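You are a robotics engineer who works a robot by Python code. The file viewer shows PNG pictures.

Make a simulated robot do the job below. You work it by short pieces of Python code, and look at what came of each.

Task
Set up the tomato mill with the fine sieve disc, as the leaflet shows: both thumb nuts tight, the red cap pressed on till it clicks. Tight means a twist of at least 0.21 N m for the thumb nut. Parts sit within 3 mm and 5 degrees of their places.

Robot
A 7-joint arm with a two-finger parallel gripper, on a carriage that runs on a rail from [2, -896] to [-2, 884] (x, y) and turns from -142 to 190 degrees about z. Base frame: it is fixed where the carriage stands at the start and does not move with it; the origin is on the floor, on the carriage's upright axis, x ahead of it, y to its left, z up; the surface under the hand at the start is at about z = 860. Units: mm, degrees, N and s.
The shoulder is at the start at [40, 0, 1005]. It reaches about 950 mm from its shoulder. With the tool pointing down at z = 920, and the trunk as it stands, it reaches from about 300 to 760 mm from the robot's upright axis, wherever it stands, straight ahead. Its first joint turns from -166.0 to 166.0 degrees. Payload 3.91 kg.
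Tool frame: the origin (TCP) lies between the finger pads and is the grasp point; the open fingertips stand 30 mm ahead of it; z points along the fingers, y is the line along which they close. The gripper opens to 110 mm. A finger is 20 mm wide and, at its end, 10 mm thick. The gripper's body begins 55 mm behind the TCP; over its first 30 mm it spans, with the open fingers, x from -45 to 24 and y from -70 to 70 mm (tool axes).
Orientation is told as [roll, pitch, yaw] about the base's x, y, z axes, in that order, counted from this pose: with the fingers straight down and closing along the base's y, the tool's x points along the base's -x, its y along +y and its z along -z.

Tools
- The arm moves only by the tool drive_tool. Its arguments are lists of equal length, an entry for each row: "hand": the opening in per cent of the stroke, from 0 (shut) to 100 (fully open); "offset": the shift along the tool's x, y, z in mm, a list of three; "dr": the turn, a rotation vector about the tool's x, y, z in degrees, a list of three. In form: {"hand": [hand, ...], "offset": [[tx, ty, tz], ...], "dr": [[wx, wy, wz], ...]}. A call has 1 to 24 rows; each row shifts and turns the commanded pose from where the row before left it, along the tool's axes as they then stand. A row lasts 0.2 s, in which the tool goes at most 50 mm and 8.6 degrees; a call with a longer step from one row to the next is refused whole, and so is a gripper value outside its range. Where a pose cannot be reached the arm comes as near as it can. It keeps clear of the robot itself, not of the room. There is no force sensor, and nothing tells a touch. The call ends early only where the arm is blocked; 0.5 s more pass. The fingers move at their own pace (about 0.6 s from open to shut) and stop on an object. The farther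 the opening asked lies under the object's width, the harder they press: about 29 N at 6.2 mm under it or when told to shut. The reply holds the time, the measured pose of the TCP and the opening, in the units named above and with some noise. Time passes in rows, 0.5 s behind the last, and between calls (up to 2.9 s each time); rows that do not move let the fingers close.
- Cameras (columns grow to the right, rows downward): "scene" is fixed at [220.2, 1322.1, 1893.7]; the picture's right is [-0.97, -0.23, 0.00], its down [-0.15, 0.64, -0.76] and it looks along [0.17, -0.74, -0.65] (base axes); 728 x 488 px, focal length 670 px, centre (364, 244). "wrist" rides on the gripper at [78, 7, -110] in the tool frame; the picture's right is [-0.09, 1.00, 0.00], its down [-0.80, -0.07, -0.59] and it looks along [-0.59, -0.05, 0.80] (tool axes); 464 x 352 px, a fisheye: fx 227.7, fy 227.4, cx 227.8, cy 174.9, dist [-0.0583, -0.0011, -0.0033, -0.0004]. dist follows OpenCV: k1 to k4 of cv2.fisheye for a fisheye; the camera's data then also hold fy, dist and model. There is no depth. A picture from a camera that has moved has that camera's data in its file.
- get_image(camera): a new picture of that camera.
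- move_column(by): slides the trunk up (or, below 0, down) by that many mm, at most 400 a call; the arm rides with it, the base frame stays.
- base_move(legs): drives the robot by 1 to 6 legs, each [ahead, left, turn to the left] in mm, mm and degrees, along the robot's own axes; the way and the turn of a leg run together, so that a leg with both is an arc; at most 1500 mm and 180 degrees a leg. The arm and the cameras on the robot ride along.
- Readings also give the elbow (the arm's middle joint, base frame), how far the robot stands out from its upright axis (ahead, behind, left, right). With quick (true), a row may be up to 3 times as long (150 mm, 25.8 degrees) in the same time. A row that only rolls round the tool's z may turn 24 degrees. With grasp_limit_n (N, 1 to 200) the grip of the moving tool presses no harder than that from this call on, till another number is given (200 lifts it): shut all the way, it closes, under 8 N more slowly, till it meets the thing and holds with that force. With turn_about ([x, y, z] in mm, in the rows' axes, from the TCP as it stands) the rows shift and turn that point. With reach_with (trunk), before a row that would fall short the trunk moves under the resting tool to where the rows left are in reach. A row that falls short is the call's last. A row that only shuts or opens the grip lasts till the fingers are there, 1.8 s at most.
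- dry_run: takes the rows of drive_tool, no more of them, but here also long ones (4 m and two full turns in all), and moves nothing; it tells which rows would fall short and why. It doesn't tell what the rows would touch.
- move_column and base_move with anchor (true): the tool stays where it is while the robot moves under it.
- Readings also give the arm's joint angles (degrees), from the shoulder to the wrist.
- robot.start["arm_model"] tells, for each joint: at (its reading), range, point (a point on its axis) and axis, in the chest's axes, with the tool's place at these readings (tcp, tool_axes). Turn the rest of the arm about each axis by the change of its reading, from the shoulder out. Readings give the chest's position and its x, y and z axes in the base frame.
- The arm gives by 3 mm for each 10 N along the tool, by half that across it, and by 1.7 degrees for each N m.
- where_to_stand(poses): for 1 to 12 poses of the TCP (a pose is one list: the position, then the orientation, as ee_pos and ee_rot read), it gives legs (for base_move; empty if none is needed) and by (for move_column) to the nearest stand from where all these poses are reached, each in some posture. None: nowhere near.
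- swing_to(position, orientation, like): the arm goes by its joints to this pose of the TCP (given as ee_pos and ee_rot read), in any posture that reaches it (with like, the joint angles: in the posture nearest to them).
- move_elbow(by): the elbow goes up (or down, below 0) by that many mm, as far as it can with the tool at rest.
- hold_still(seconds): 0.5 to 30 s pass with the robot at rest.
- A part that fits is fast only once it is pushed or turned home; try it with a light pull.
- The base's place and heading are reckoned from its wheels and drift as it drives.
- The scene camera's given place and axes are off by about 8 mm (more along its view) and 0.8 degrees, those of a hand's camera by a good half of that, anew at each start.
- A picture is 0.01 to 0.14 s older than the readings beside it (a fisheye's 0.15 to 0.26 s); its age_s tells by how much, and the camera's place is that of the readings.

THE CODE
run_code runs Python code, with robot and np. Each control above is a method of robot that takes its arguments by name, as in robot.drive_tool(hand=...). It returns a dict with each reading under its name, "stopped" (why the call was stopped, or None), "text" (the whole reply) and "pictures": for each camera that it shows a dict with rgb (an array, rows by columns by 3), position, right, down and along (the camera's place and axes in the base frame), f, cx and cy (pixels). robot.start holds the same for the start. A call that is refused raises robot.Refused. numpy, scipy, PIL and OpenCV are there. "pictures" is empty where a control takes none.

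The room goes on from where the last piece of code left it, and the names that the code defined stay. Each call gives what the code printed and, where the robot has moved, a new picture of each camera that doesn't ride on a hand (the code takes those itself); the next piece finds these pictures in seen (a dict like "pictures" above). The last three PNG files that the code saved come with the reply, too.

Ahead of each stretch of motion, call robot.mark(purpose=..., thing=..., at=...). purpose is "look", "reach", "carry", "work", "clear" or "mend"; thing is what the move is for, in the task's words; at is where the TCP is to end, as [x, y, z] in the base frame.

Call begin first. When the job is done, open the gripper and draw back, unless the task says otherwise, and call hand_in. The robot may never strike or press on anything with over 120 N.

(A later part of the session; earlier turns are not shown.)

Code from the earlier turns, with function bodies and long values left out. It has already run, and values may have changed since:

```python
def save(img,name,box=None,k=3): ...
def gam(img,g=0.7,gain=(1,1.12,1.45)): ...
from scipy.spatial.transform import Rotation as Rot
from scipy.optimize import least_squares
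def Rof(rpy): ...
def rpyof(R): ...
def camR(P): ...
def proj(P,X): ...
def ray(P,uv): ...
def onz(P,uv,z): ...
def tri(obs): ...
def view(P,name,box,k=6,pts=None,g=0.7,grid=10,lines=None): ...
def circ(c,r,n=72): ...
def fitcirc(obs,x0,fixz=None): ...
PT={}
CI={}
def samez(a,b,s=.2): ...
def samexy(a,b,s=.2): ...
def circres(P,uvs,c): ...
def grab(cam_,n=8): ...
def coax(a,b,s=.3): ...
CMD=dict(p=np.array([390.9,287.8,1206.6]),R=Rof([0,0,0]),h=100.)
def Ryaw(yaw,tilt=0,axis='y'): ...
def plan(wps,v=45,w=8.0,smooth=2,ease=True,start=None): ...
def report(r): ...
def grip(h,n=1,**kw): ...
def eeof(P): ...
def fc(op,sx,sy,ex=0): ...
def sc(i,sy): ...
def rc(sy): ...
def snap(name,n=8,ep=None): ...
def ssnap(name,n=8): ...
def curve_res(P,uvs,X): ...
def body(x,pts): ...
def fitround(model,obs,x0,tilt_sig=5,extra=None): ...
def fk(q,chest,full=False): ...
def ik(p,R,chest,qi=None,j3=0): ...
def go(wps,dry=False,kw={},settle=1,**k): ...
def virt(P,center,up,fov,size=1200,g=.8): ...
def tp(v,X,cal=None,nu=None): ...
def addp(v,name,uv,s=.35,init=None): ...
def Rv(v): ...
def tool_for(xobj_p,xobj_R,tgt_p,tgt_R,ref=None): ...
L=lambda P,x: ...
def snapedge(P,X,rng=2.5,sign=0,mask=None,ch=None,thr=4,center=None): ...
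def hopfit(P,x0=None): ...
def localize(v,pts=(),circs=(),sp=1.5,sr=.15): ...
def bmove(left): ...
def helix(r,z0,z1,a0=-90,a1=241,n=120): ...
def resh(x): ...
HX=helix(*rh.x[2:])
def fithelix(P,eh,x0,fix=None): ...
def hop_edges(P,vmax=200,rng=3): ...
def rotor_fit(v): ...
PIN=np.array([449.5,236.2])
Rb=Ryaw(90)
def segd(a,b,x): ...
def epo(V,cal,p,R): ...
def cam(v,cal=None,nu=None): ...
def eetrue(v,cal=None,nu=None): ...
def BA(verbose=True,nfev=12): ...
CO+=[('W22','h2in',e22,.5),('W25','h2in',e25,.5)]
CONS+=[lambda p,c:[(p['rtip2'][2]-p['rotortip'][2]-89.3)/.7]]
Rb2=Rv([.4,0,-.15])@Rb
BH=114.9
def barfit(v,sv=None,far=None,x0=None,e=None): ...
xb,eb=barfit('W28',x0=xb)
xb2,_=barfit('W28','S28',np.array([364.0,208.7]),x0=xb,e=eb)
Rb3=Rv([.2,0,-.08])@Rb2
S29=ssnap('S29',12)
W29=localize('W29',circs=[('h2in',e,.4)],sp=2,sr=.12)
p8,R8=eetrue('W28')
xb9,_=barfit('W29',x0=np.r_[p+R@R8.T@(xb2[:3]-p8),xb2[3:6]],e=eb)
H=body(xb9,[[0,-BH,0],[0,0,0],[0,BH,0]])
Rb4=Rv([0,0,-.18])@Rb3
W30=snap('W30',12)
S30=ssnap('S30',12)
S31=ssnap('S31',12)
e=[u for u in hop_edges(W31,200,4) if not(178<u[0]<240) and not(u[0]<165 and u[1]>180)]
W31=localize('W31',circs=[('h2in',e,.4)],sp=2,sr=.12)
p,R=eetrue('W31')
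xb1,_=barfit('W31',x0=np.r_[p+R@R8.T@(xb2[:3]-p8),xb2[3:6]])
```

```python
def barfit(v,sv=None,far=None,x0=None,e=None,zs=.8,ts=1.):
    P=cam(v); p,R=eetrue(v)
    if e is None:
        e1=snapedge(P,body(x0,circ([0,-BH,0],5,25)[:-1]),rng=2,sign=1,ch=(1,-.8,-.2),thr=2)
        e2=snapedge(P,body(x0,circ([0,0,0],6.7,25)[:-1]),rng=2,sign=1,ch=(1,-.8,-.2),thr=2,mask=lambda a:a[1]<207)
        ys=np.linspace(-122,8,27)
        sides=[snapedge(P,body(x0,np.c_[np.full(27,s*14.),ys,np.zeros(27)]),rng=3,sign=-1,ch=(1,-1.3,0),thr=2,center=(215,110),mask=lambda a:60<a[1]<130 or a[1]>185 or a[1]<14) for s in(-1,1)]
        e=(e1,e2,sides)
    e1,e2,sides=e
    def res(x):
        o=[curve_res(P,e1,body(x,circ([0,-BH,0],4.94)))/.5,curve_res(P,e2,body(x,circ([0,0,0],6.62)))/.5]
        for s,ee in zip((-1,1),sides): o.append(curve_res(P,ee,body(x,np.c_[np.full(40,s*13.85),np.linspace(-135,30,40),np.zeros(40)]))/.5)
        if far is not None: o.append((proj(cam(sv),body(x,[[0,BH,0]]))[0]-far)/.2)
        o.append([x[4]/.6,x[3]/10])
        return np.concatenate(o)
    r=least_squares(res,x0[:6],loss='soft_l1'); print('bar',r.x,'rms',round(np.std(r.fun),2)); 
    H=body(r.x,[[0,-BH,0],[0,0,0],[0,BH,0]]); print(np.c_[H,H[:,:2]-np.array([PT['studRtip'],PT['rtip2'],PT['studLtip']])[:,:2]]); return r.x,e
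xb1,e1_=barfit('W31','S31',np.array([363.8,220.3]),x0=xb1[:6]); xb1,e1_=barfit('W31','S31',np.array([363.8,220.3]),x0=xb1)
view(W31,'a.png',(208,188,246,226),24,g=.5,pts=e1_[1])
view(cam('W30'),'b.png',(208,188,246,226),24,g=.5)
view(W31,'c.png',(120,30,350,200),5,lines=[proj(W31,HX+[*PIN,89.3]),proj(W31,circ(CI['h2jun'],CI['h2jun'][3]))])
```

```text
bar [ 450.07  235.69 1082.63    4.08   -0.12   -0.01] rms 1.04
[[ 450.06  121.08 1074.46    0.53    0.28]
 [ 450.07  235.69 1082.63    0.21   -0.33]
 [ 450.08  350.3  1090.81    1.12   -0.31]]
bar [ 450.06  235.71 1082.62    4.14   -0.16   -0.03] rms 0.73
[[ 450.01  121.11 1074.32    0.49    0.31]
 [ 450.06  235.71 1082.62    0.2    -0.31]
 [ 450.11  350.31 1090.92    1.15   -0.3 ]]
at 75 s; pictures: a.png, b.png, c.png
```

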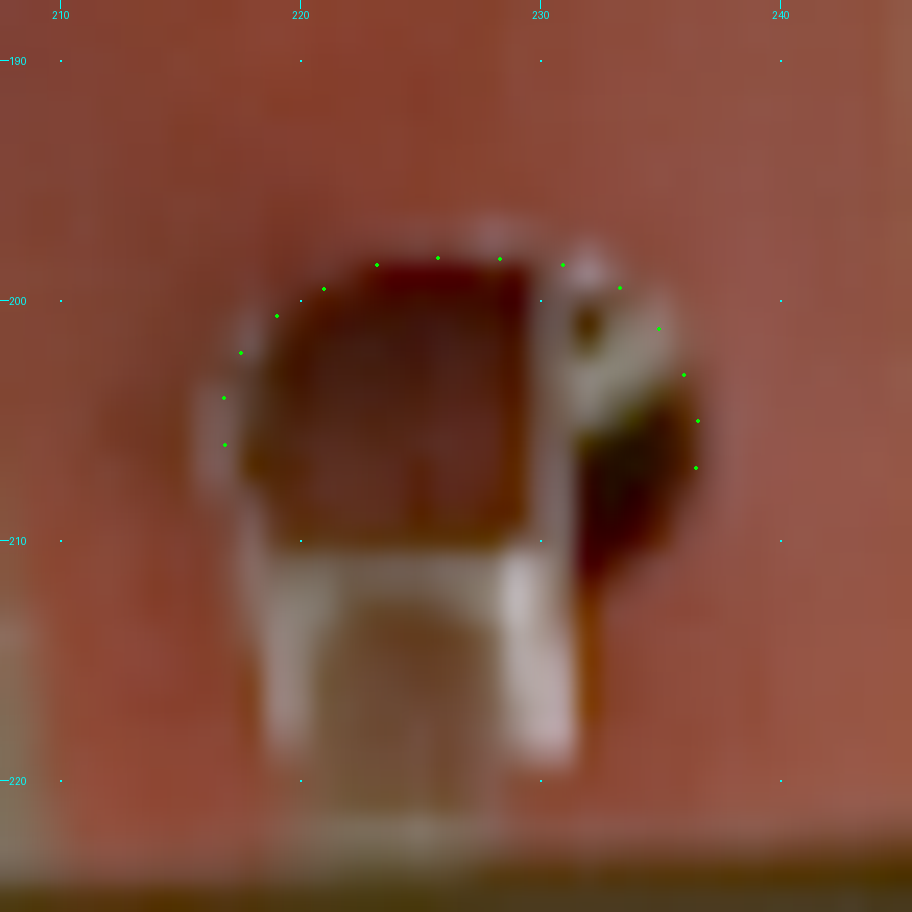

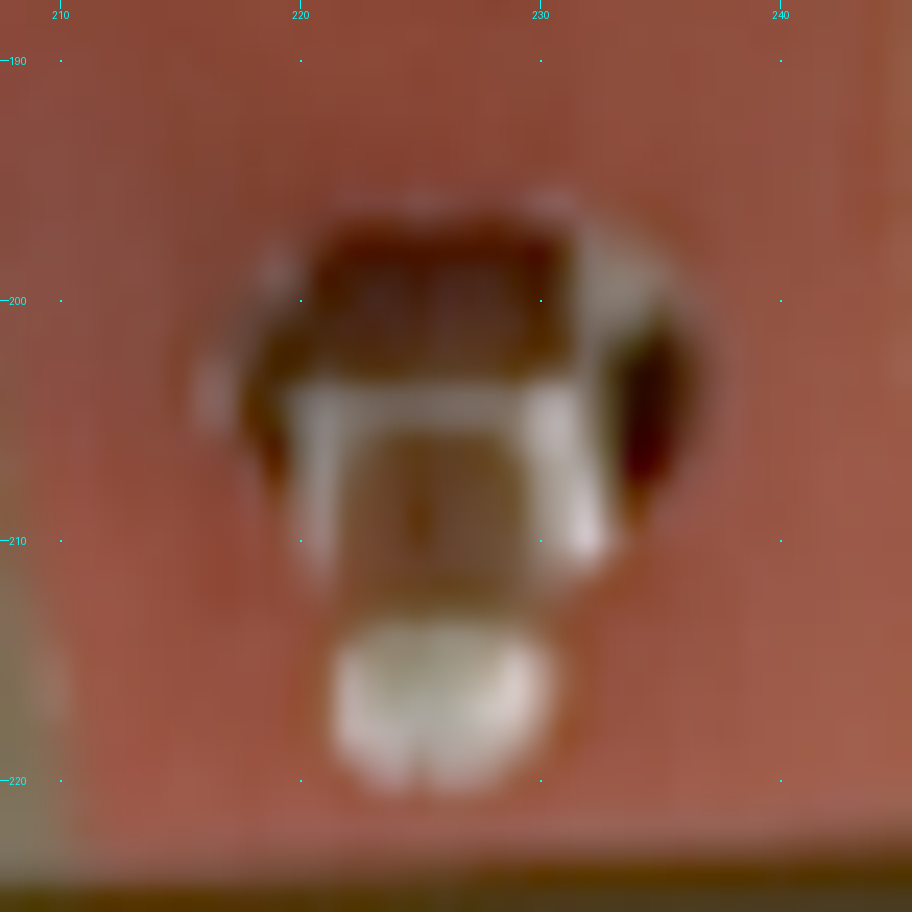

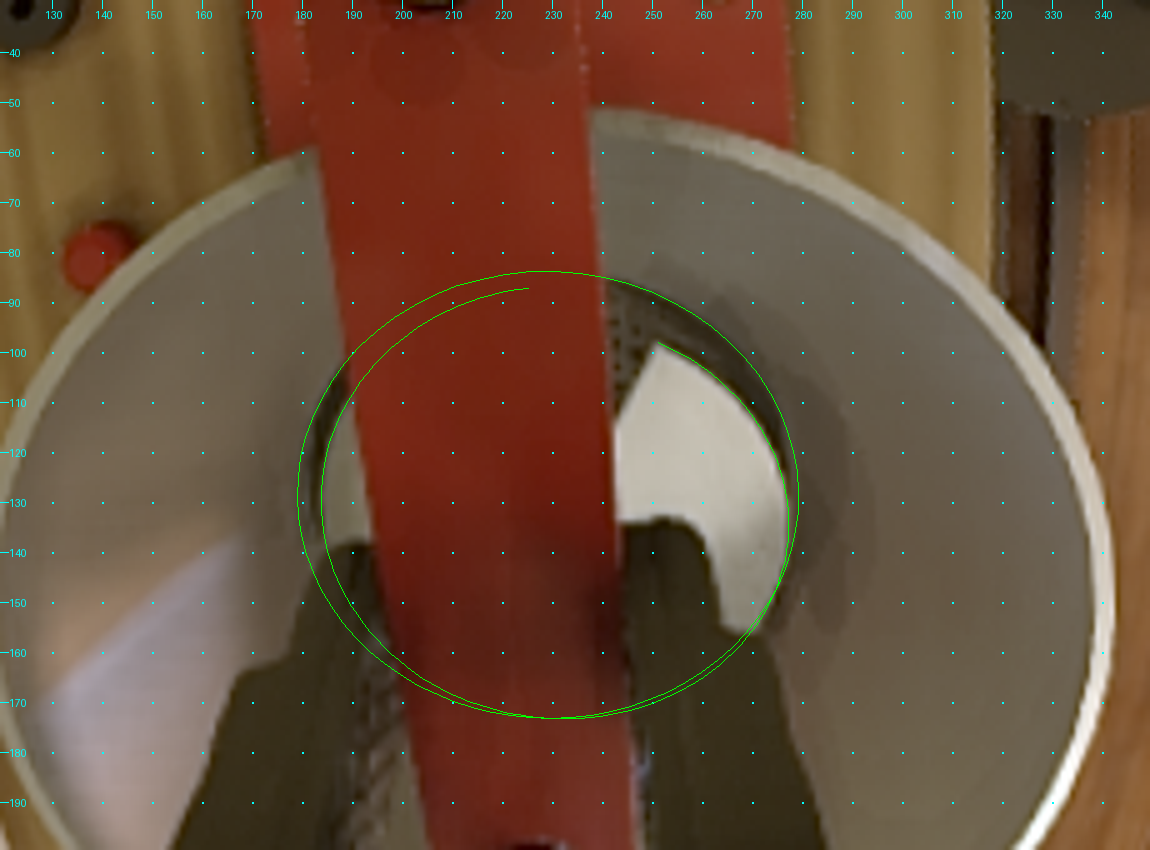

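```python
robot.mark(purpose='mend',thing='red cross bar',at=[449,202,1097])
Rb5=Rv([-3.65,0,0])@Rb4
go([([447.9,203.7,1091.5],Rv([-.6,0,0])@Rb4,0),([448.2,204.3,1097.],Rb5,0)],v=4,w=1.3,settle=2,smooth=0)
W32=snap('W32',12); S32=ssnap('S32',12)
def rimloc(v,sr=.12):
    P=cam(v); e=[u for u in hop_edges(P,200,4) if not(176<u[0]<242) and not(u[0]<165 and u[1]>170)]
    return localize(v,circs=[('h2in',e,.4)],sp=2,sr=sr)
W32=rimloc('W32')
p1,R1=eetrue('W31'); p,R=eetrue('W32'); D=R@R1.T
x0=np.r_[p+D@(xb1[:3]-p1),np.degrees(Rot.from_matrix(D@Rv(xb1[3:6])).as_rotvec())]; print('rigid',x0)
xb3,e3_=barfit('W32',x0=x0)
view(W32,'a.png',(208,188,246,226),22,g=.5,pts=e3_[1])
view(W32,'b.png',(188,8,222,40),18,g=.6,pts=e3_[0])
view(S32,'c.png',(345,165,400,245),14,pts=proj(S32,body(xb3,[[0,BH,0],[0,0,0]])))
```

```text
t 76.7 pos [ 449.5  201.7 1098.2] err [ 1.3 -2.6  1.2] roterr [ 0.05 -0.27  0.33] open 27.3 J [1.2, 20.7, 34.3, 110.3, -17.4, 55.0, -48.5] stopped None
W32 ee [ 450.02  203.77 1097.66] [-0.22  3.03 89.93] err [ 1.82 -0.53  0.66]
W32 nu [ 0.3  -1.19  0.28 -0.    0.   -0.  ] +- [0.19 0.15 0.24] rms 0.26 ee [ 449.52  202.44 1097.88] ee-cmd [ 1.32 -1.86  0.88]
rigid [ 449.58  235.75 1084.9     0.28    0.2    -0.07]
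bar [ 449.55  235.94 1084.69   -0.19   -0.     -0.06] rms 0.39
[[ 449.44  121.04 1085.08   -0.09    0.24]
 [ 449.55  235.94 1084.69   -0.31   -0.08]
 [ 449.67  350.84 1084.31    0.71    0.23]]
at 77 s; pictures: scene, a.png, b.png, c.png
```

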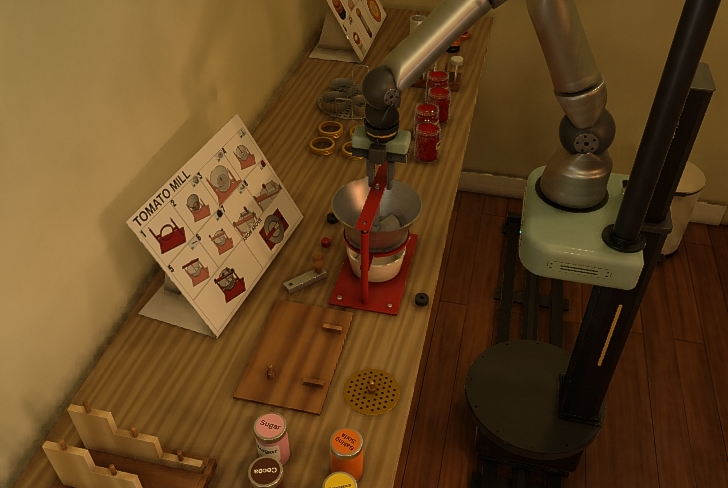

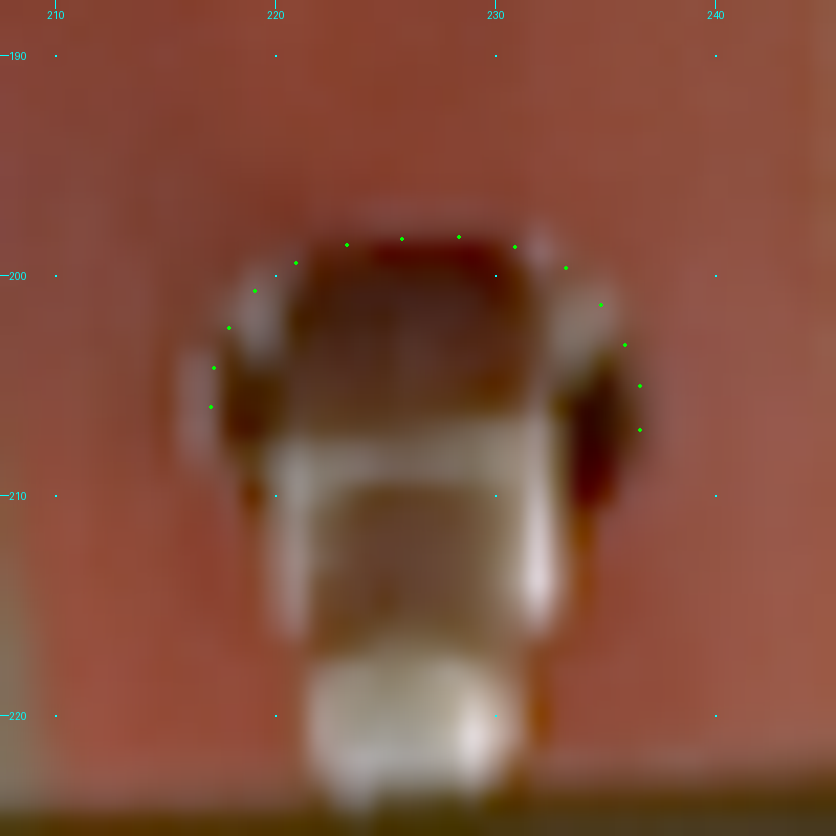

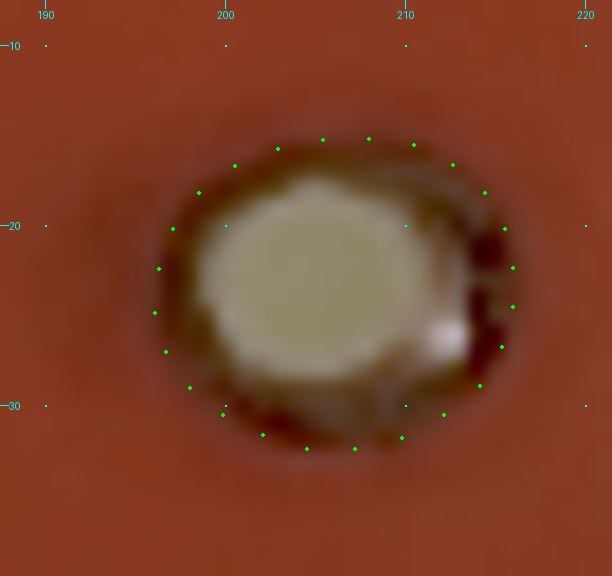

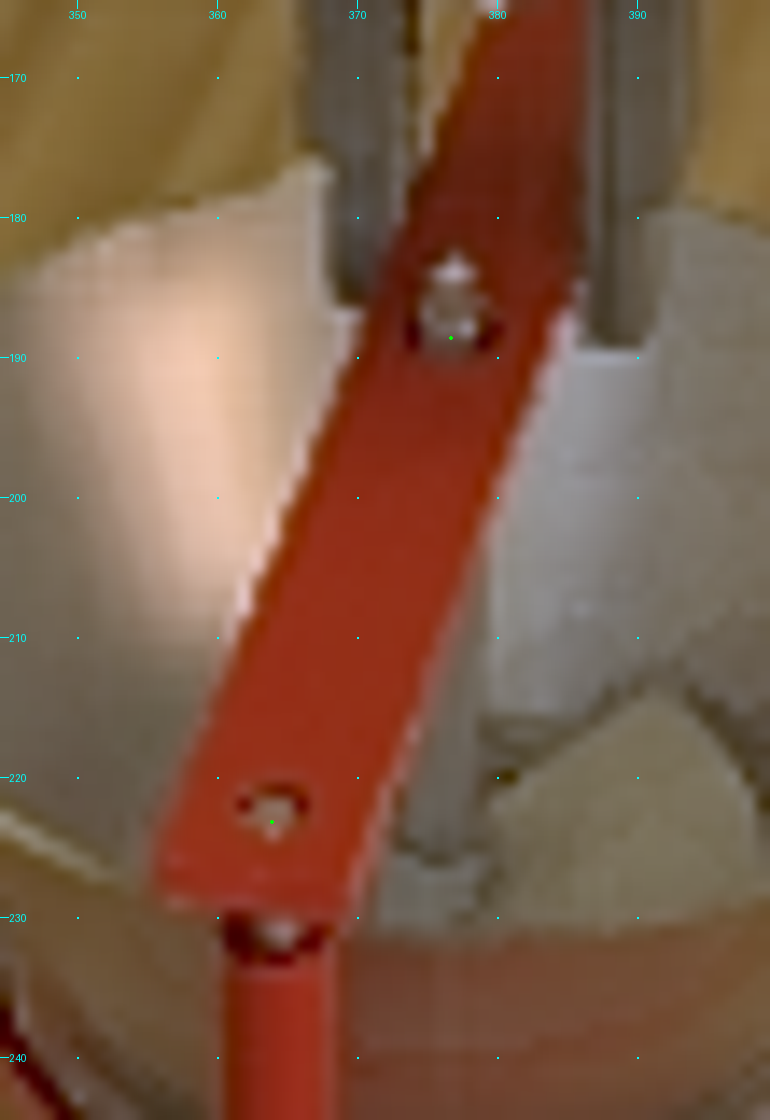

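```python
robot.mark(purpose='carry',thing='red cross bar',at=[449,202,1086])
go([(CMD['p']+[.3,0,-6],Rb5,0)],v=2.5,settle=2)
W33=snap('W33',12); S33=ssnap('S33',12); W33=rimloc('W33')
p1,R1=eetrue('W32'); p,R=eetrue('W33'); D=R@R1.T
x0=np.r_[p+D@(xb3[:3]-p1),np.degrees(Rot.from_matrix(D@Rv(xb3[3:6])).as_rotvec())]
xb4,e4_=barfit('W33',x0=x0)
view(W33,'a.png',(208,188,246,226),18,g=.5,pts=e3_[1])
view(S33,'c.png',(345,165,400,245),12)
```

```text
t 78.0 pos [ 450.6  202.7 1092.4] err [ 2.1 -1.6  1.4] roterr [ 0.05 -0.17  0.42] open 27.3 J [1.0, 21.3, 34.1, 110.5, -17.9, 54.3, -48.1] stopped None
W33 ee [ 451.22  203.04 1092.67] [-0.35  2.96 90.12] err [ 2.72 -1.26  1.67]
W33 nu [-0.1  -0.24  0.27  0.01  0.04  0.  ] +- [0.19 0.14 0.24] rms 0.28 ee [ 450.34  202.66 1092.88] ee-cmd [ 1.84 -1.64  1.88]
bar [ 450.29  236.06 1079.91   -0.07   -0.09    0.1 ] rms 0.76
[[ 450.49  121.16 1080.05    0.96    0.36]
 [ 450.29  236.06 1079.91    0.43    0.04]
 [ 450.09  350.96 1079.77    1.13    0.35]]
at 78 s; pictures: scene, a.png, c.png
```

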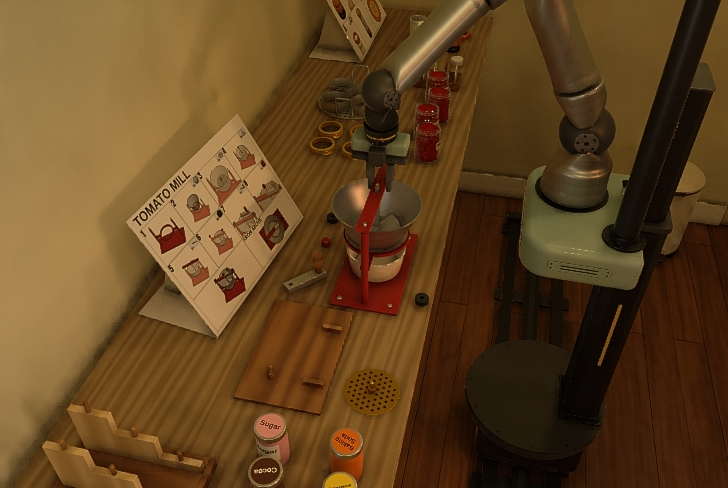

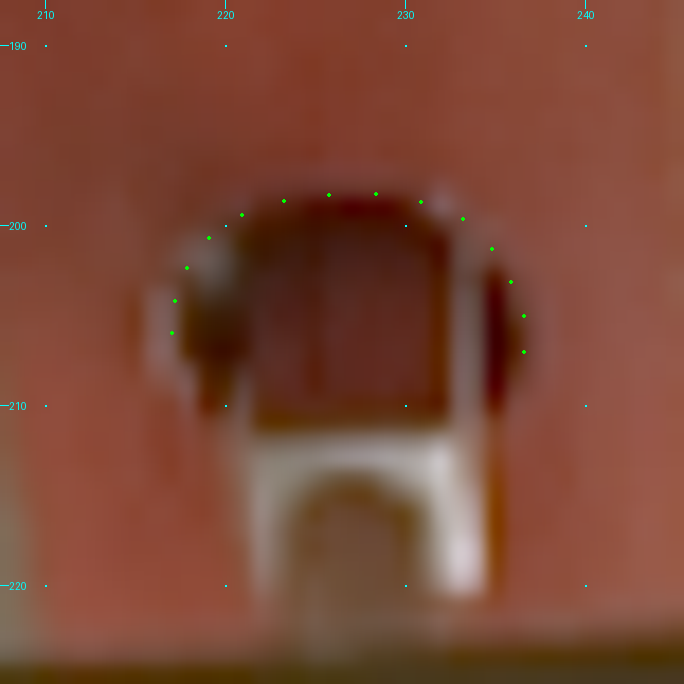

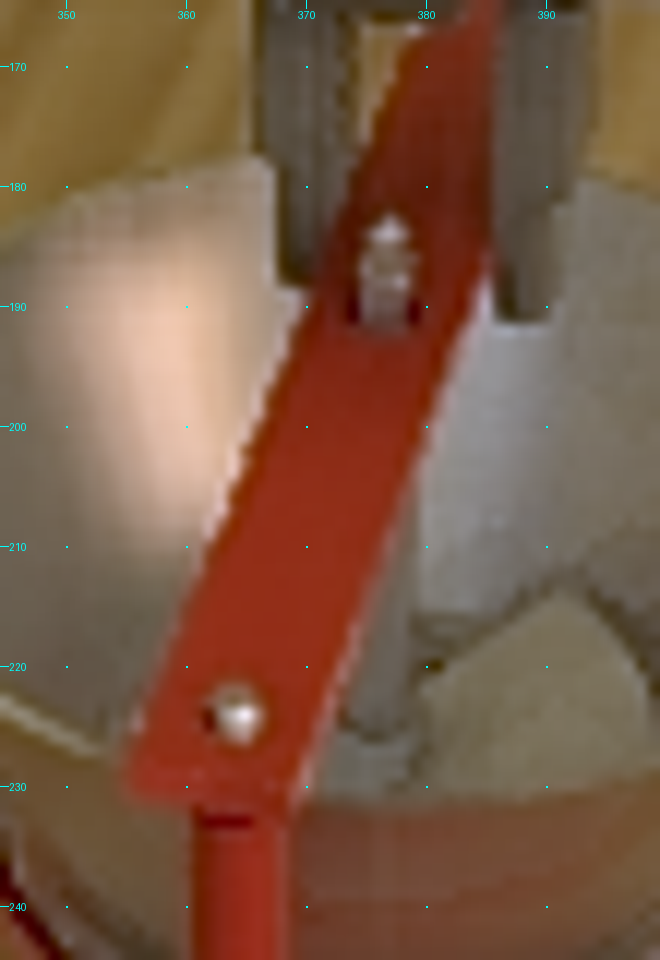

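```python
go([(CMD['p']+[-.6,-.2,-7.8],Rb5,0)],v=3,settle=2)
W34=snap('W34',12); S34=ssnap('S34',12); W34=rimloc('W34')
p1,R1=eetrue('W33'); p,R=eetrue('W34'); D=R@R1.T
x0=np.r_[p+D@(xb4[:3]-p1),np.degrees(Rot.from_matrix(D@Rv(xb4[3:6])).as_rotvec())]
xb5,e5_=barfit('W34',x0=x0)
view(W34,'a.png',(150,0,300,230),5,g=.6,pts=np.vstack([e5_[0],e5_[1]]))
view(S34,'c.png',(345,165,400,245),12)
```

```text
t 79.3 pos [ 449.2  202.1 1086.6] err [ 1.3 -2.   3.4] roterr [-0.25 -0.27  0.33] open 27.3 J [0.4, 21.8, 33.7, 111.1, -18.6, 53.5, -47.3] stopped None
W34 ee [ 450.08  203.11 1086.83] [-0.33  3.31 89.87] err [ 2.18 -0.99  3.63]
W34 nu [-0.08  0.18 -0.21 -0.    0.02  0.  ] +- [0.17 0.13 0.26] rms 0.36 ee [ 449.21  203.15 1086.56] ee-cmd [ 1.31 -0.95  3.36]
bar [ 449.28  236.31 1073.14   -0.31   -0.11   -0.07] rms 0.67
[[ 449.13  121.41 1073.76   -0.4     0.61]
 [ 449.28  236.31 1073.14   -0.58    0.29]
 [ 449.42  351.21 1072.53    0.46    0.59]]
at 79 s; pictures: scene, a.png, c.png
```

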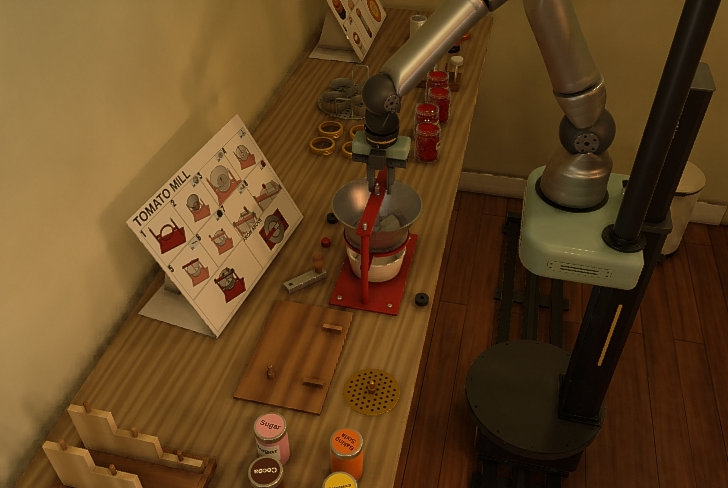

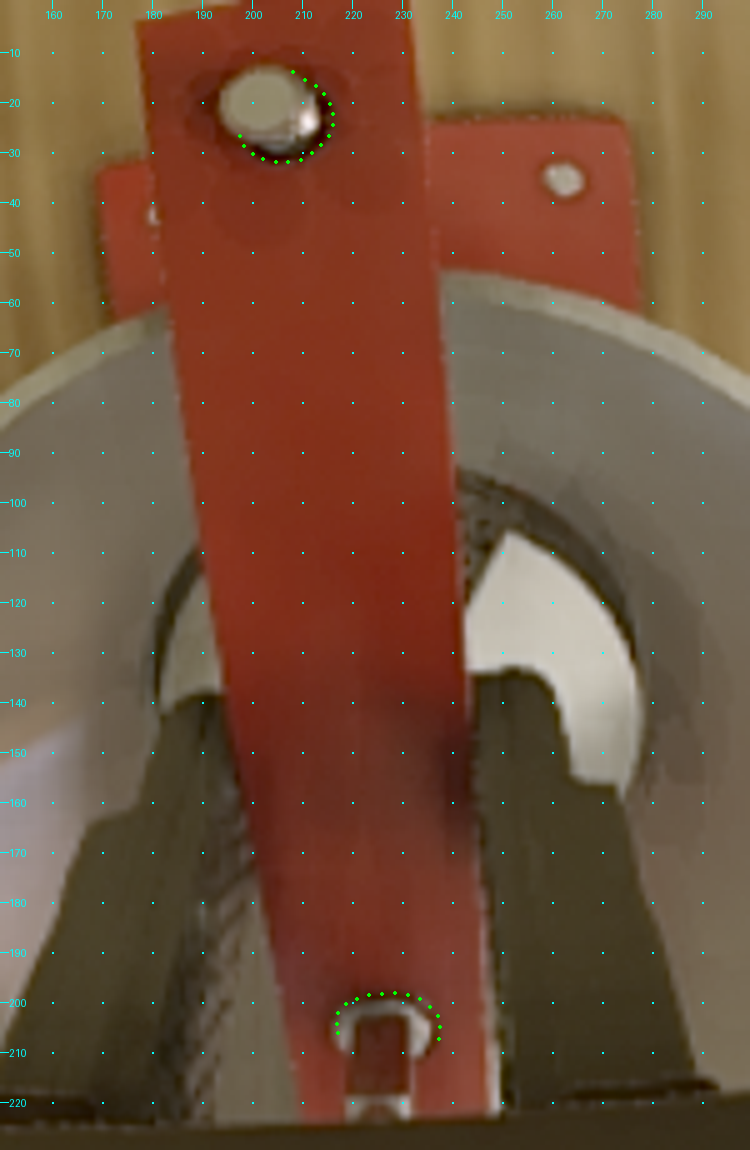

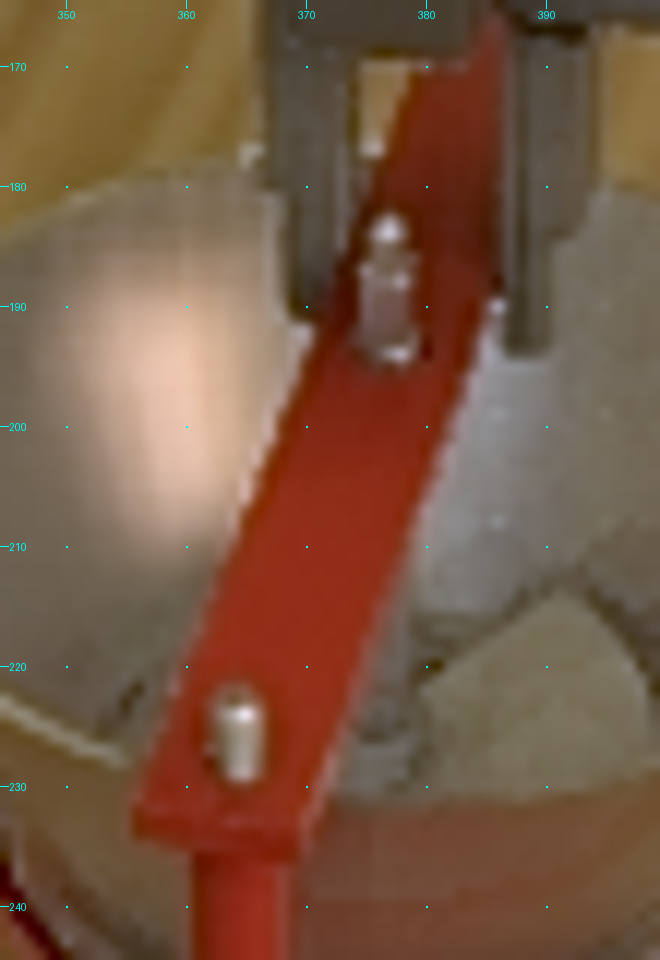

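```python
addl=[tri([(cam('W0'),(163.7,186)),(cam('S0'),(303,216))]),tri([(cam('W0'),(321,191.5)),(cam('S0'),(217,337.5))])]; print(addl)
robot.mark(purpose='clear',thing='red cross bar',at=[449,202,1140])
grip(42,1)
go([(CMD['p']+[0,0,52],Rb,42)],v=30,settle=0)
robot.mark(purpose='reach',thing='thumb nut',at=[589,93,893])
Rn=Ryaw(180)
go([([570,115,1130],Ryaw(140),42),([589,93,1050],Ryaw(168),42),([589,93,945.],Rn,42)],v=40,settle=2)
W35=snap('W35',16); S35=ssnap('S35',8)
view(W35,'a.png',(0,0,464,240),3,grid=20,pts=proj(W35,[PT[k] for k in PT if not k.startswith('t_')]))
view(W35,'b.png',(190,85,260,155),14,g=.45)
view(S35,'c.png',(320,150,430,260),9)
```

```text
[(array([663.21,  97.39, 864.39]), [array([-0.1,  0.3]), array([0.2, 0.2])]), (array([717.64, 515.92, 865.23]), [array([ 0., -0.]), array([-0., -0.])])]
t 79.9 pos [ 448.1  202.9 1084.8] err [ 0.2 -1.2  1.6] roterr [-0.25 -0.27  0.33] open 46.4 J [0.4, 21.8, 33.7, 111.1, -18.6, 53.4, -47.2] stopped None
t 80.8 pos [ 448.2  201.2 1136.7] err [ 0.3 -2.9  1.5] roterr [-0.3 -0.2  0.4] open 46.4 J [4.4, 16.8, 36.2, 108.3, -12.1, 58.5, -53.7] stopped None
t 84.0 pos [591.   90.  946.2] err [ 2.  -3.   1.2] roterr [-0.1  0.1 -0.1] open 46.4 J [18.6, 51.4, 40.7, 94.6, -41.6, 50.2, -141.1] stopped None
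W35 ee [590.57  91.96 946.77] [  -0.08   -0.12 -179.94] err [ 1.57 -1.04  1.77]
at 84 s; pictures: scene, a.png, b.png, c.png
```

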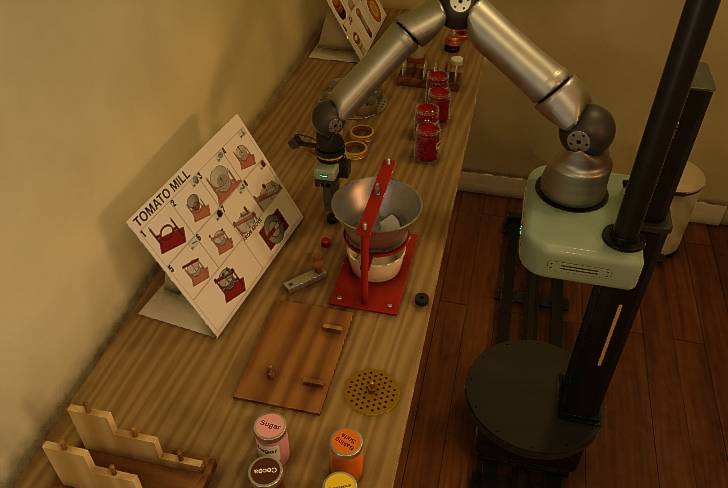

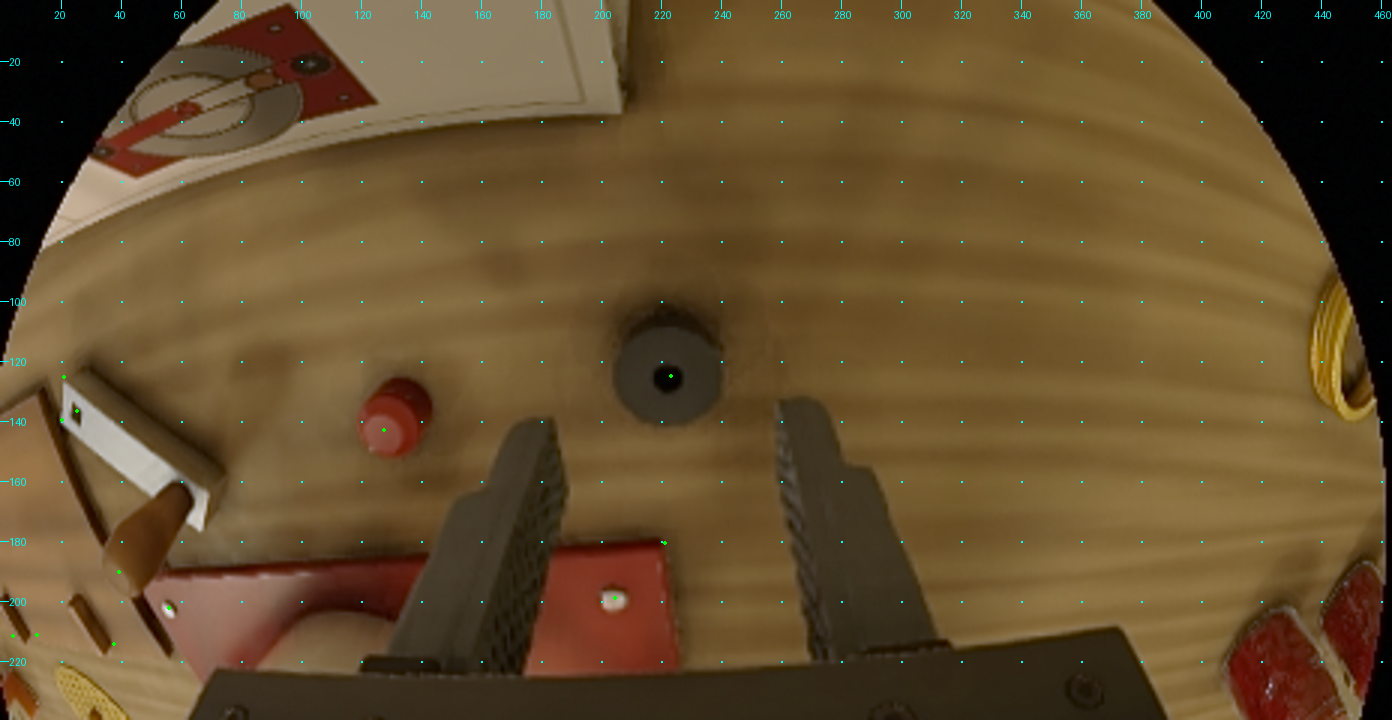

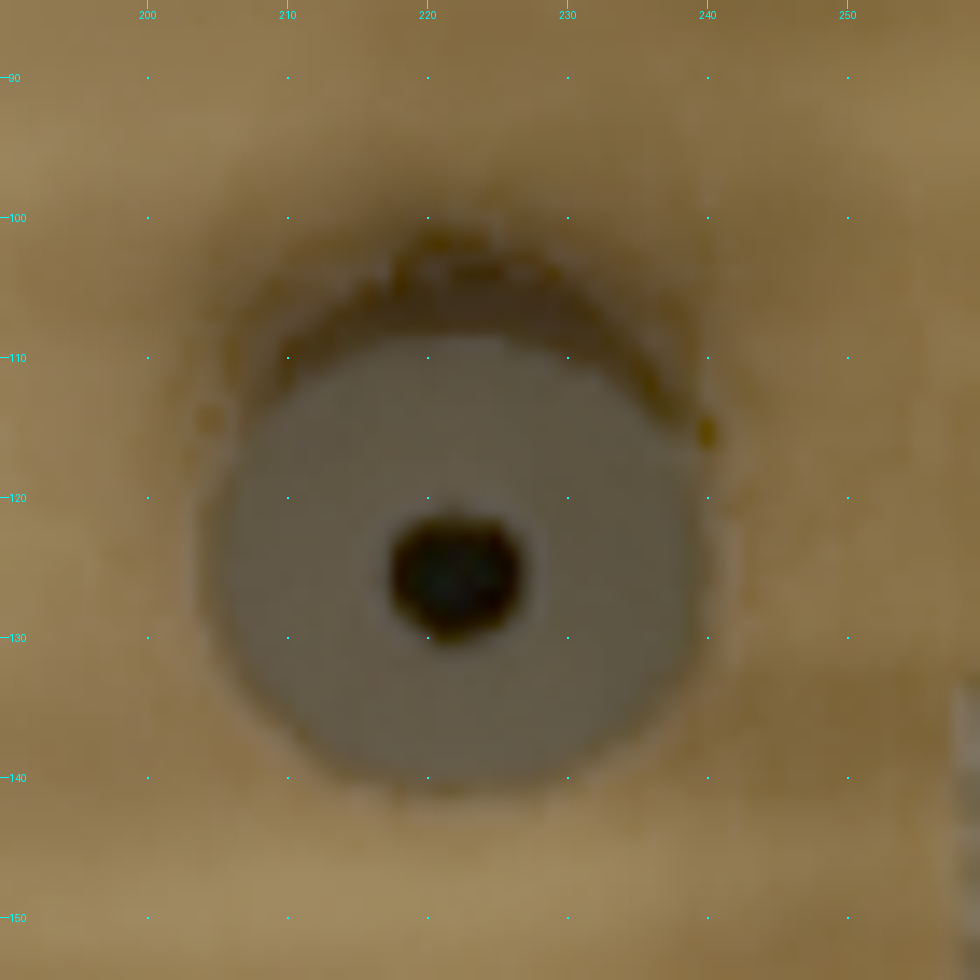

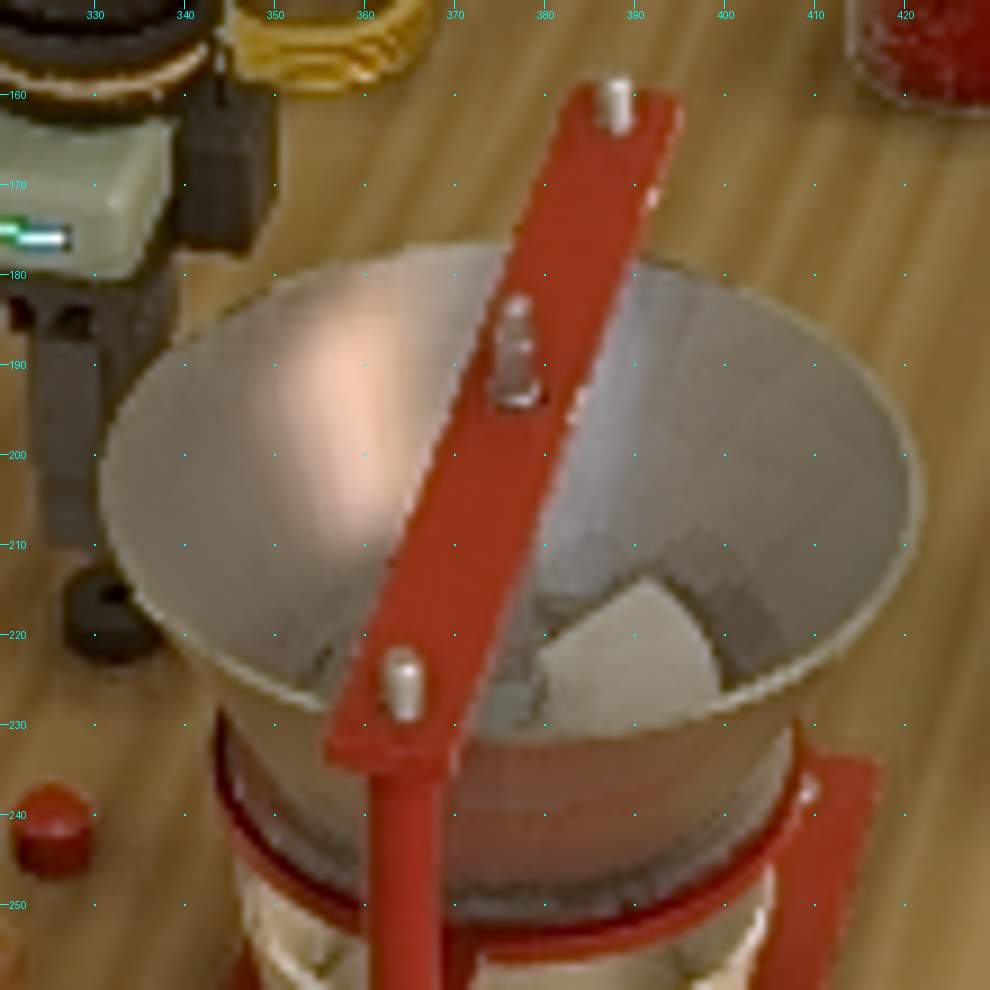

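```python
view(W35,'a.png',(10,112,150,210),10,g=.55)
view(W35,'b.png',(190,170,235,215),14,g=.6)
save(virt(W35,W35['position']+ray(W35,(72,32))[0]*200,[1,0,1.],32,900),'c.png',None,1)
```

```text
at 84 s; pictures: a.png, b.png, c.png
```

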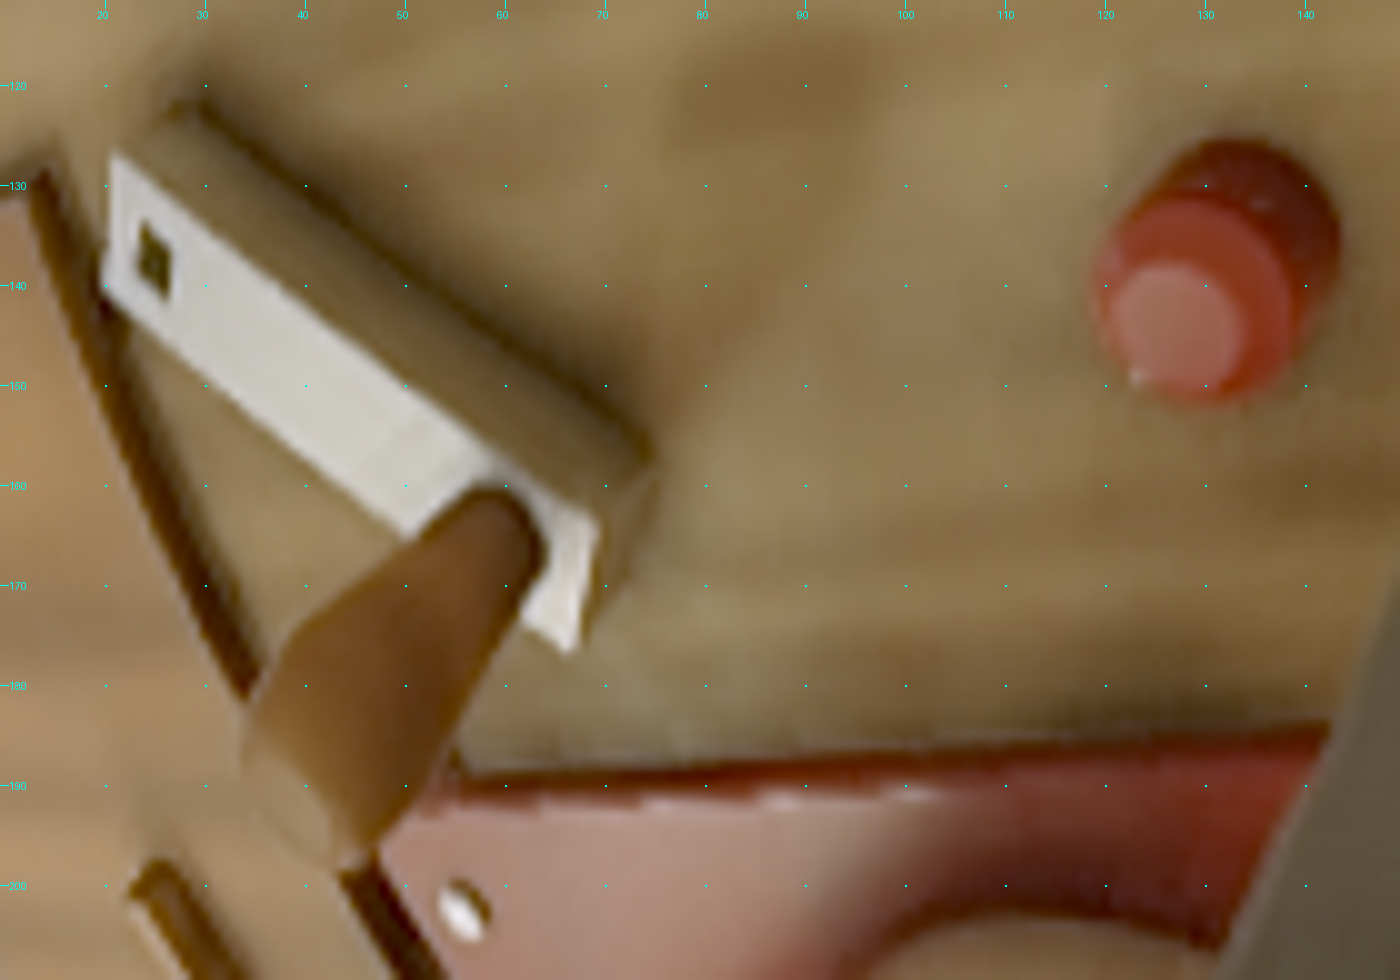

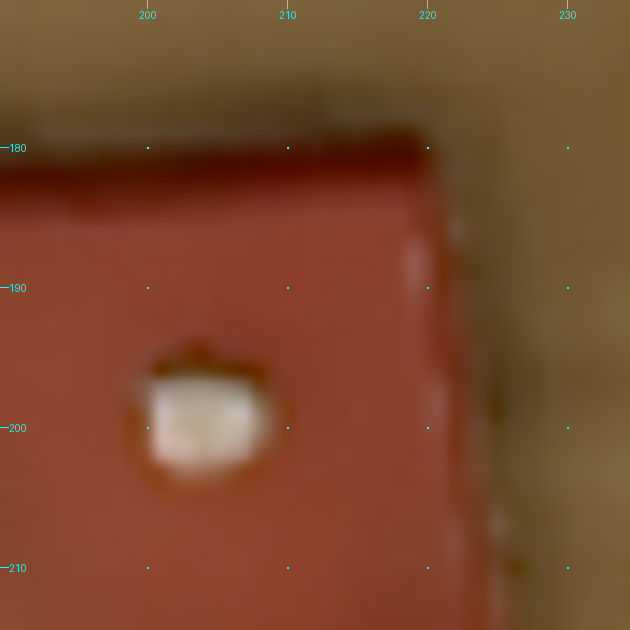

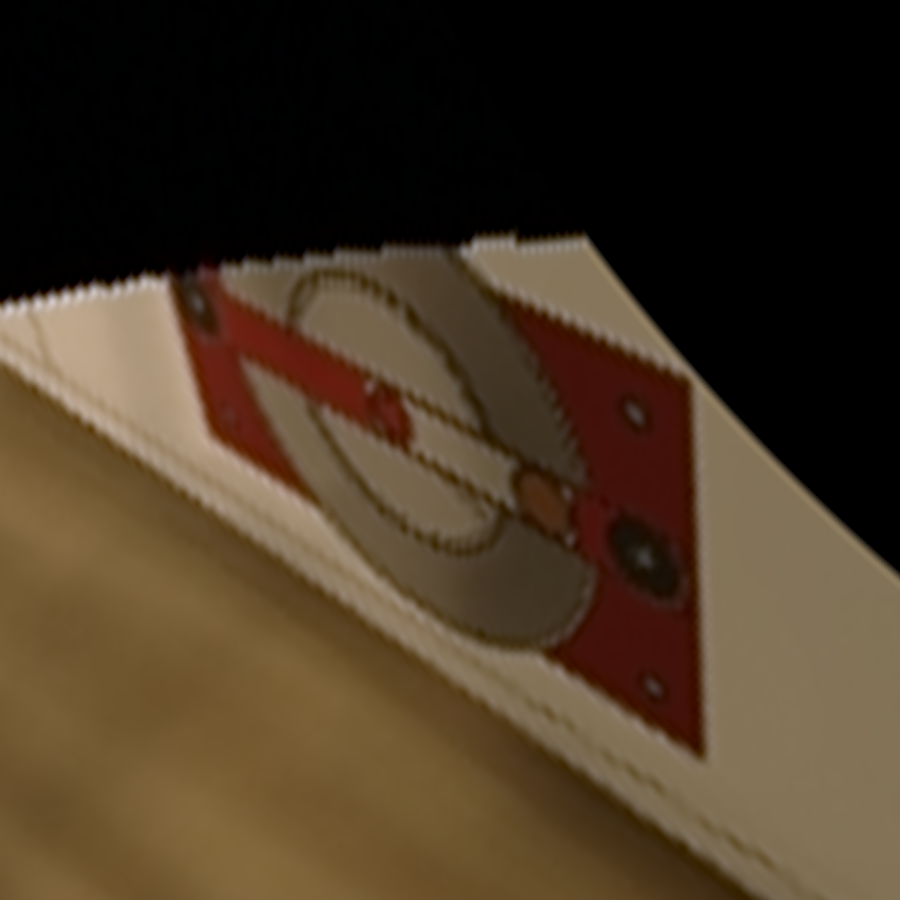

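```python
for n,uv,s in [('nutB',(222.0,125.6),.3),('screw4',(204,199.4),.5),('screw2',(55.7,202.7),.6),('corner4',(220,182),.6),('crankh',(24.8,137.5),.5),('crankc1',(20.6,126.3),.6),('crankc2',(19.5,140.5),.6),('captop',(127,144),.3)]: addp('W35',n,uv,s)
addp('W35','crankc3',(69.3,163.5),.5,init=[565,270,875]);addp('W35','crankc4',(66.5,177),.5,init=[548,287,875]);addp('W7','crankc3',(327.3,57.6),.6);addp('W7','crankc4',(317.2,47.8),.6);addp('S0','crankc4',(325.8,271.5),.6)
CO+=[('W35','nutBt',[(203.7,125),(206.5,133.3),(213,139.7),(222,141.6),(232,138.7),(238.5,131.5),(240.3,125),(231,110.5),(222,108.2),(213,110.8)],.4),
     ('W35','capt',[(120.4,143),(122,139),(127,137.4),(132,140),(133.7,145),(132,149),(127,150.5),(122.5,148.5)],.4),
     ('W35','caps',[(118.6,140),(121,134),(128,131),(135,134),(138.7,142),(136,149.7),(130,152.3)],.5),
     ('W35','capb',[(126,128.3),(133,125.2),(140,128),(143.5,135)],.5),('W7','caps',[(326.6,104.5),(332.7,98.3),(338.6,104.5),(332.7,110.6)],.6),('S0','caps',[(320.7,241),(330.1,241),(325.4,243.8)],.6)]
CI['nutBt']=np.array([589,93,876.5,14.6]);CI['capt']=np.array([582,182,878,6.]);CI['caps']=np.array([582,182,874,10.]);CI['capb']=np.array([582,182,860,10.])
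CONS+=[coax('nutBt','nutB',.1),coax('capt','captop',.1),coax('caps','captop',.15),coax('capb','captop',.15),samez('crankh','crankc3'),samez('crankh','crankc4'),
 lambda p,c:[(c['nutBt'][2]-p['nutB'][2])/.1,(c['capt'][2]-p['captop'][2])/.1,(c['capb'][3]-c['caps'][3])/.2,(c['capb'][2]-c['disc'][2]+2.5)/1]]
BA(['nutB','nutBt','nutAt','captop','capt','caps','capb','crankh','crankc1','crankc2','crankc3','crankc4','knobtop','studRtip','studLtip','disc'])
print(eetrue('W35')[0]-CMD['p'])
```

```text
rms 0.7000577647753085
  big S0 studLtip [ 0.03 -1.49]
scene [-4.18 -6.21 -9.78 -0.25  0.16 -0.01] +- [2.87 2.64 2.81 0.1  0.11 0.09]
wrist [ 4.3  -2.13 10.    0.26 -0.37 -0.27] +- [0.22 0.55 0.85 0.08 0.08 0.07]
base [-0.16  0.34 -0.09  0.03 -0.78 -0.29 -0.07  0.08] +- [1.03 1.04 0.3  0.12 0.52 0.73 0.27 0.09]
nu W25 [-0.15 -1.41 -1.95 -0.04  0.   -0.  ]
nu W26 [-0.    0.26  0.85  0.02  0.02  0.  ]
nu W35 [ 0.18 -0.24 -0.12 -0.03 -0.01 -0.02]
nutB [589.14  93.17 876.7 ] +- [0.61 0.69 1.05]
nutBt [589.16  93.18 876.69  14.92] +- [0.61 0.69 1.05 0.14]
nutAt [330.36 318.34 876.65  14.6 ] +- [0.52 0.6  1.06 0.28]
captop [581.59 182.22 876.58] +- [0.58 0.69 1.12]
capt [581.59 182.22 876.58   7.07] +- [0.58 0.7  1.12 0.16]
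caps [581.6  182.24 872.15  11.13] +- [0.58 0.69 1.16 0.21]
capb [581.59 182.19 859.04  11.13] +- [0.59 0.7  1.27 0.26]
crankh [616.92 342.27 875.37] +- [0.6  0.66 1.04]
crankc1 [633.83 343.18 875.34] +- [0.64 0.69 1.05]
crankc2 [615.91 359.24 875.4 ] +- [0.63 0.67 1.05]
crankc3 [568.49 270.6  875.36] +- [0.74 0.94 1.06]
crankc4 [550.75 287.02 875.38] +- [0.73 0.91 1.05]
knobtop [568.6  289.31 923.68] +- [0.91 1.05 2.09]
studRtip [ 449.45  121.   1086.05] +- [0.48 0.59 0.98]
studLtip [ 448.92  350.62 1086.14] +- [0.45 0.49 0.97]
disc [384.14 450.52 862.33  53.49] +- [0.53 0.58 1.09 0.2 ]
[ 1.15 -1.38  1.58]
at 84 s; pictures: none, as the robot has not moved
```

```python
go([([588,94.6,892.],Rn,38)],v=18,settle=1)
grip(0,1,grasp_limit_n=16)
W36=snap('W36',12)
NUT={'t':(0,14.92),'h':(0,3.9)}
def nut_edges(P,c):
    e1=snapedge(P,circ(c,14.92,40)[:-1],rng=3,sign=0,thr=1.0,mask=lambda a:207<a[0]<238)
    e2=snapedge(P,circ(c,3.9,20)[:-1],rng=3,sign=1,thr=1.5)
    return e1,e2
p,R=eetrue('W36'); e1,e2=nut_edges(W36,p+R@[0,0,16.5])
view(W36,'a.png',(170,115,275,205),12,g=.45,pts=np.vstack([e1,e2]))
```

```text
t 85.2 pos [591.5  92.4 894.6] err [ 3.5 -2.2  2.6] roterr [-0.1 -0.   0.4] open 41.4 J [16.3, 56.3, 37.4, 93.9, -44.8, 45.9, -139.5] stopped None
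t 86.1 pos [591.2  93.1 894.5] err [ 3.2 -1.5  2.5] roterr [-0.1 -0.   0.5] open 28.8 J [16.3, 56.3, 37.3, 94.0, -44.9, 45.8, -139.4] stopped None
W36 ee [591.72  94.56 893.27] [   0.09   -0.06 -179.44] err [ 3.72 -0.04  1.27]
at 86 s; pictures: scene, a.png
```

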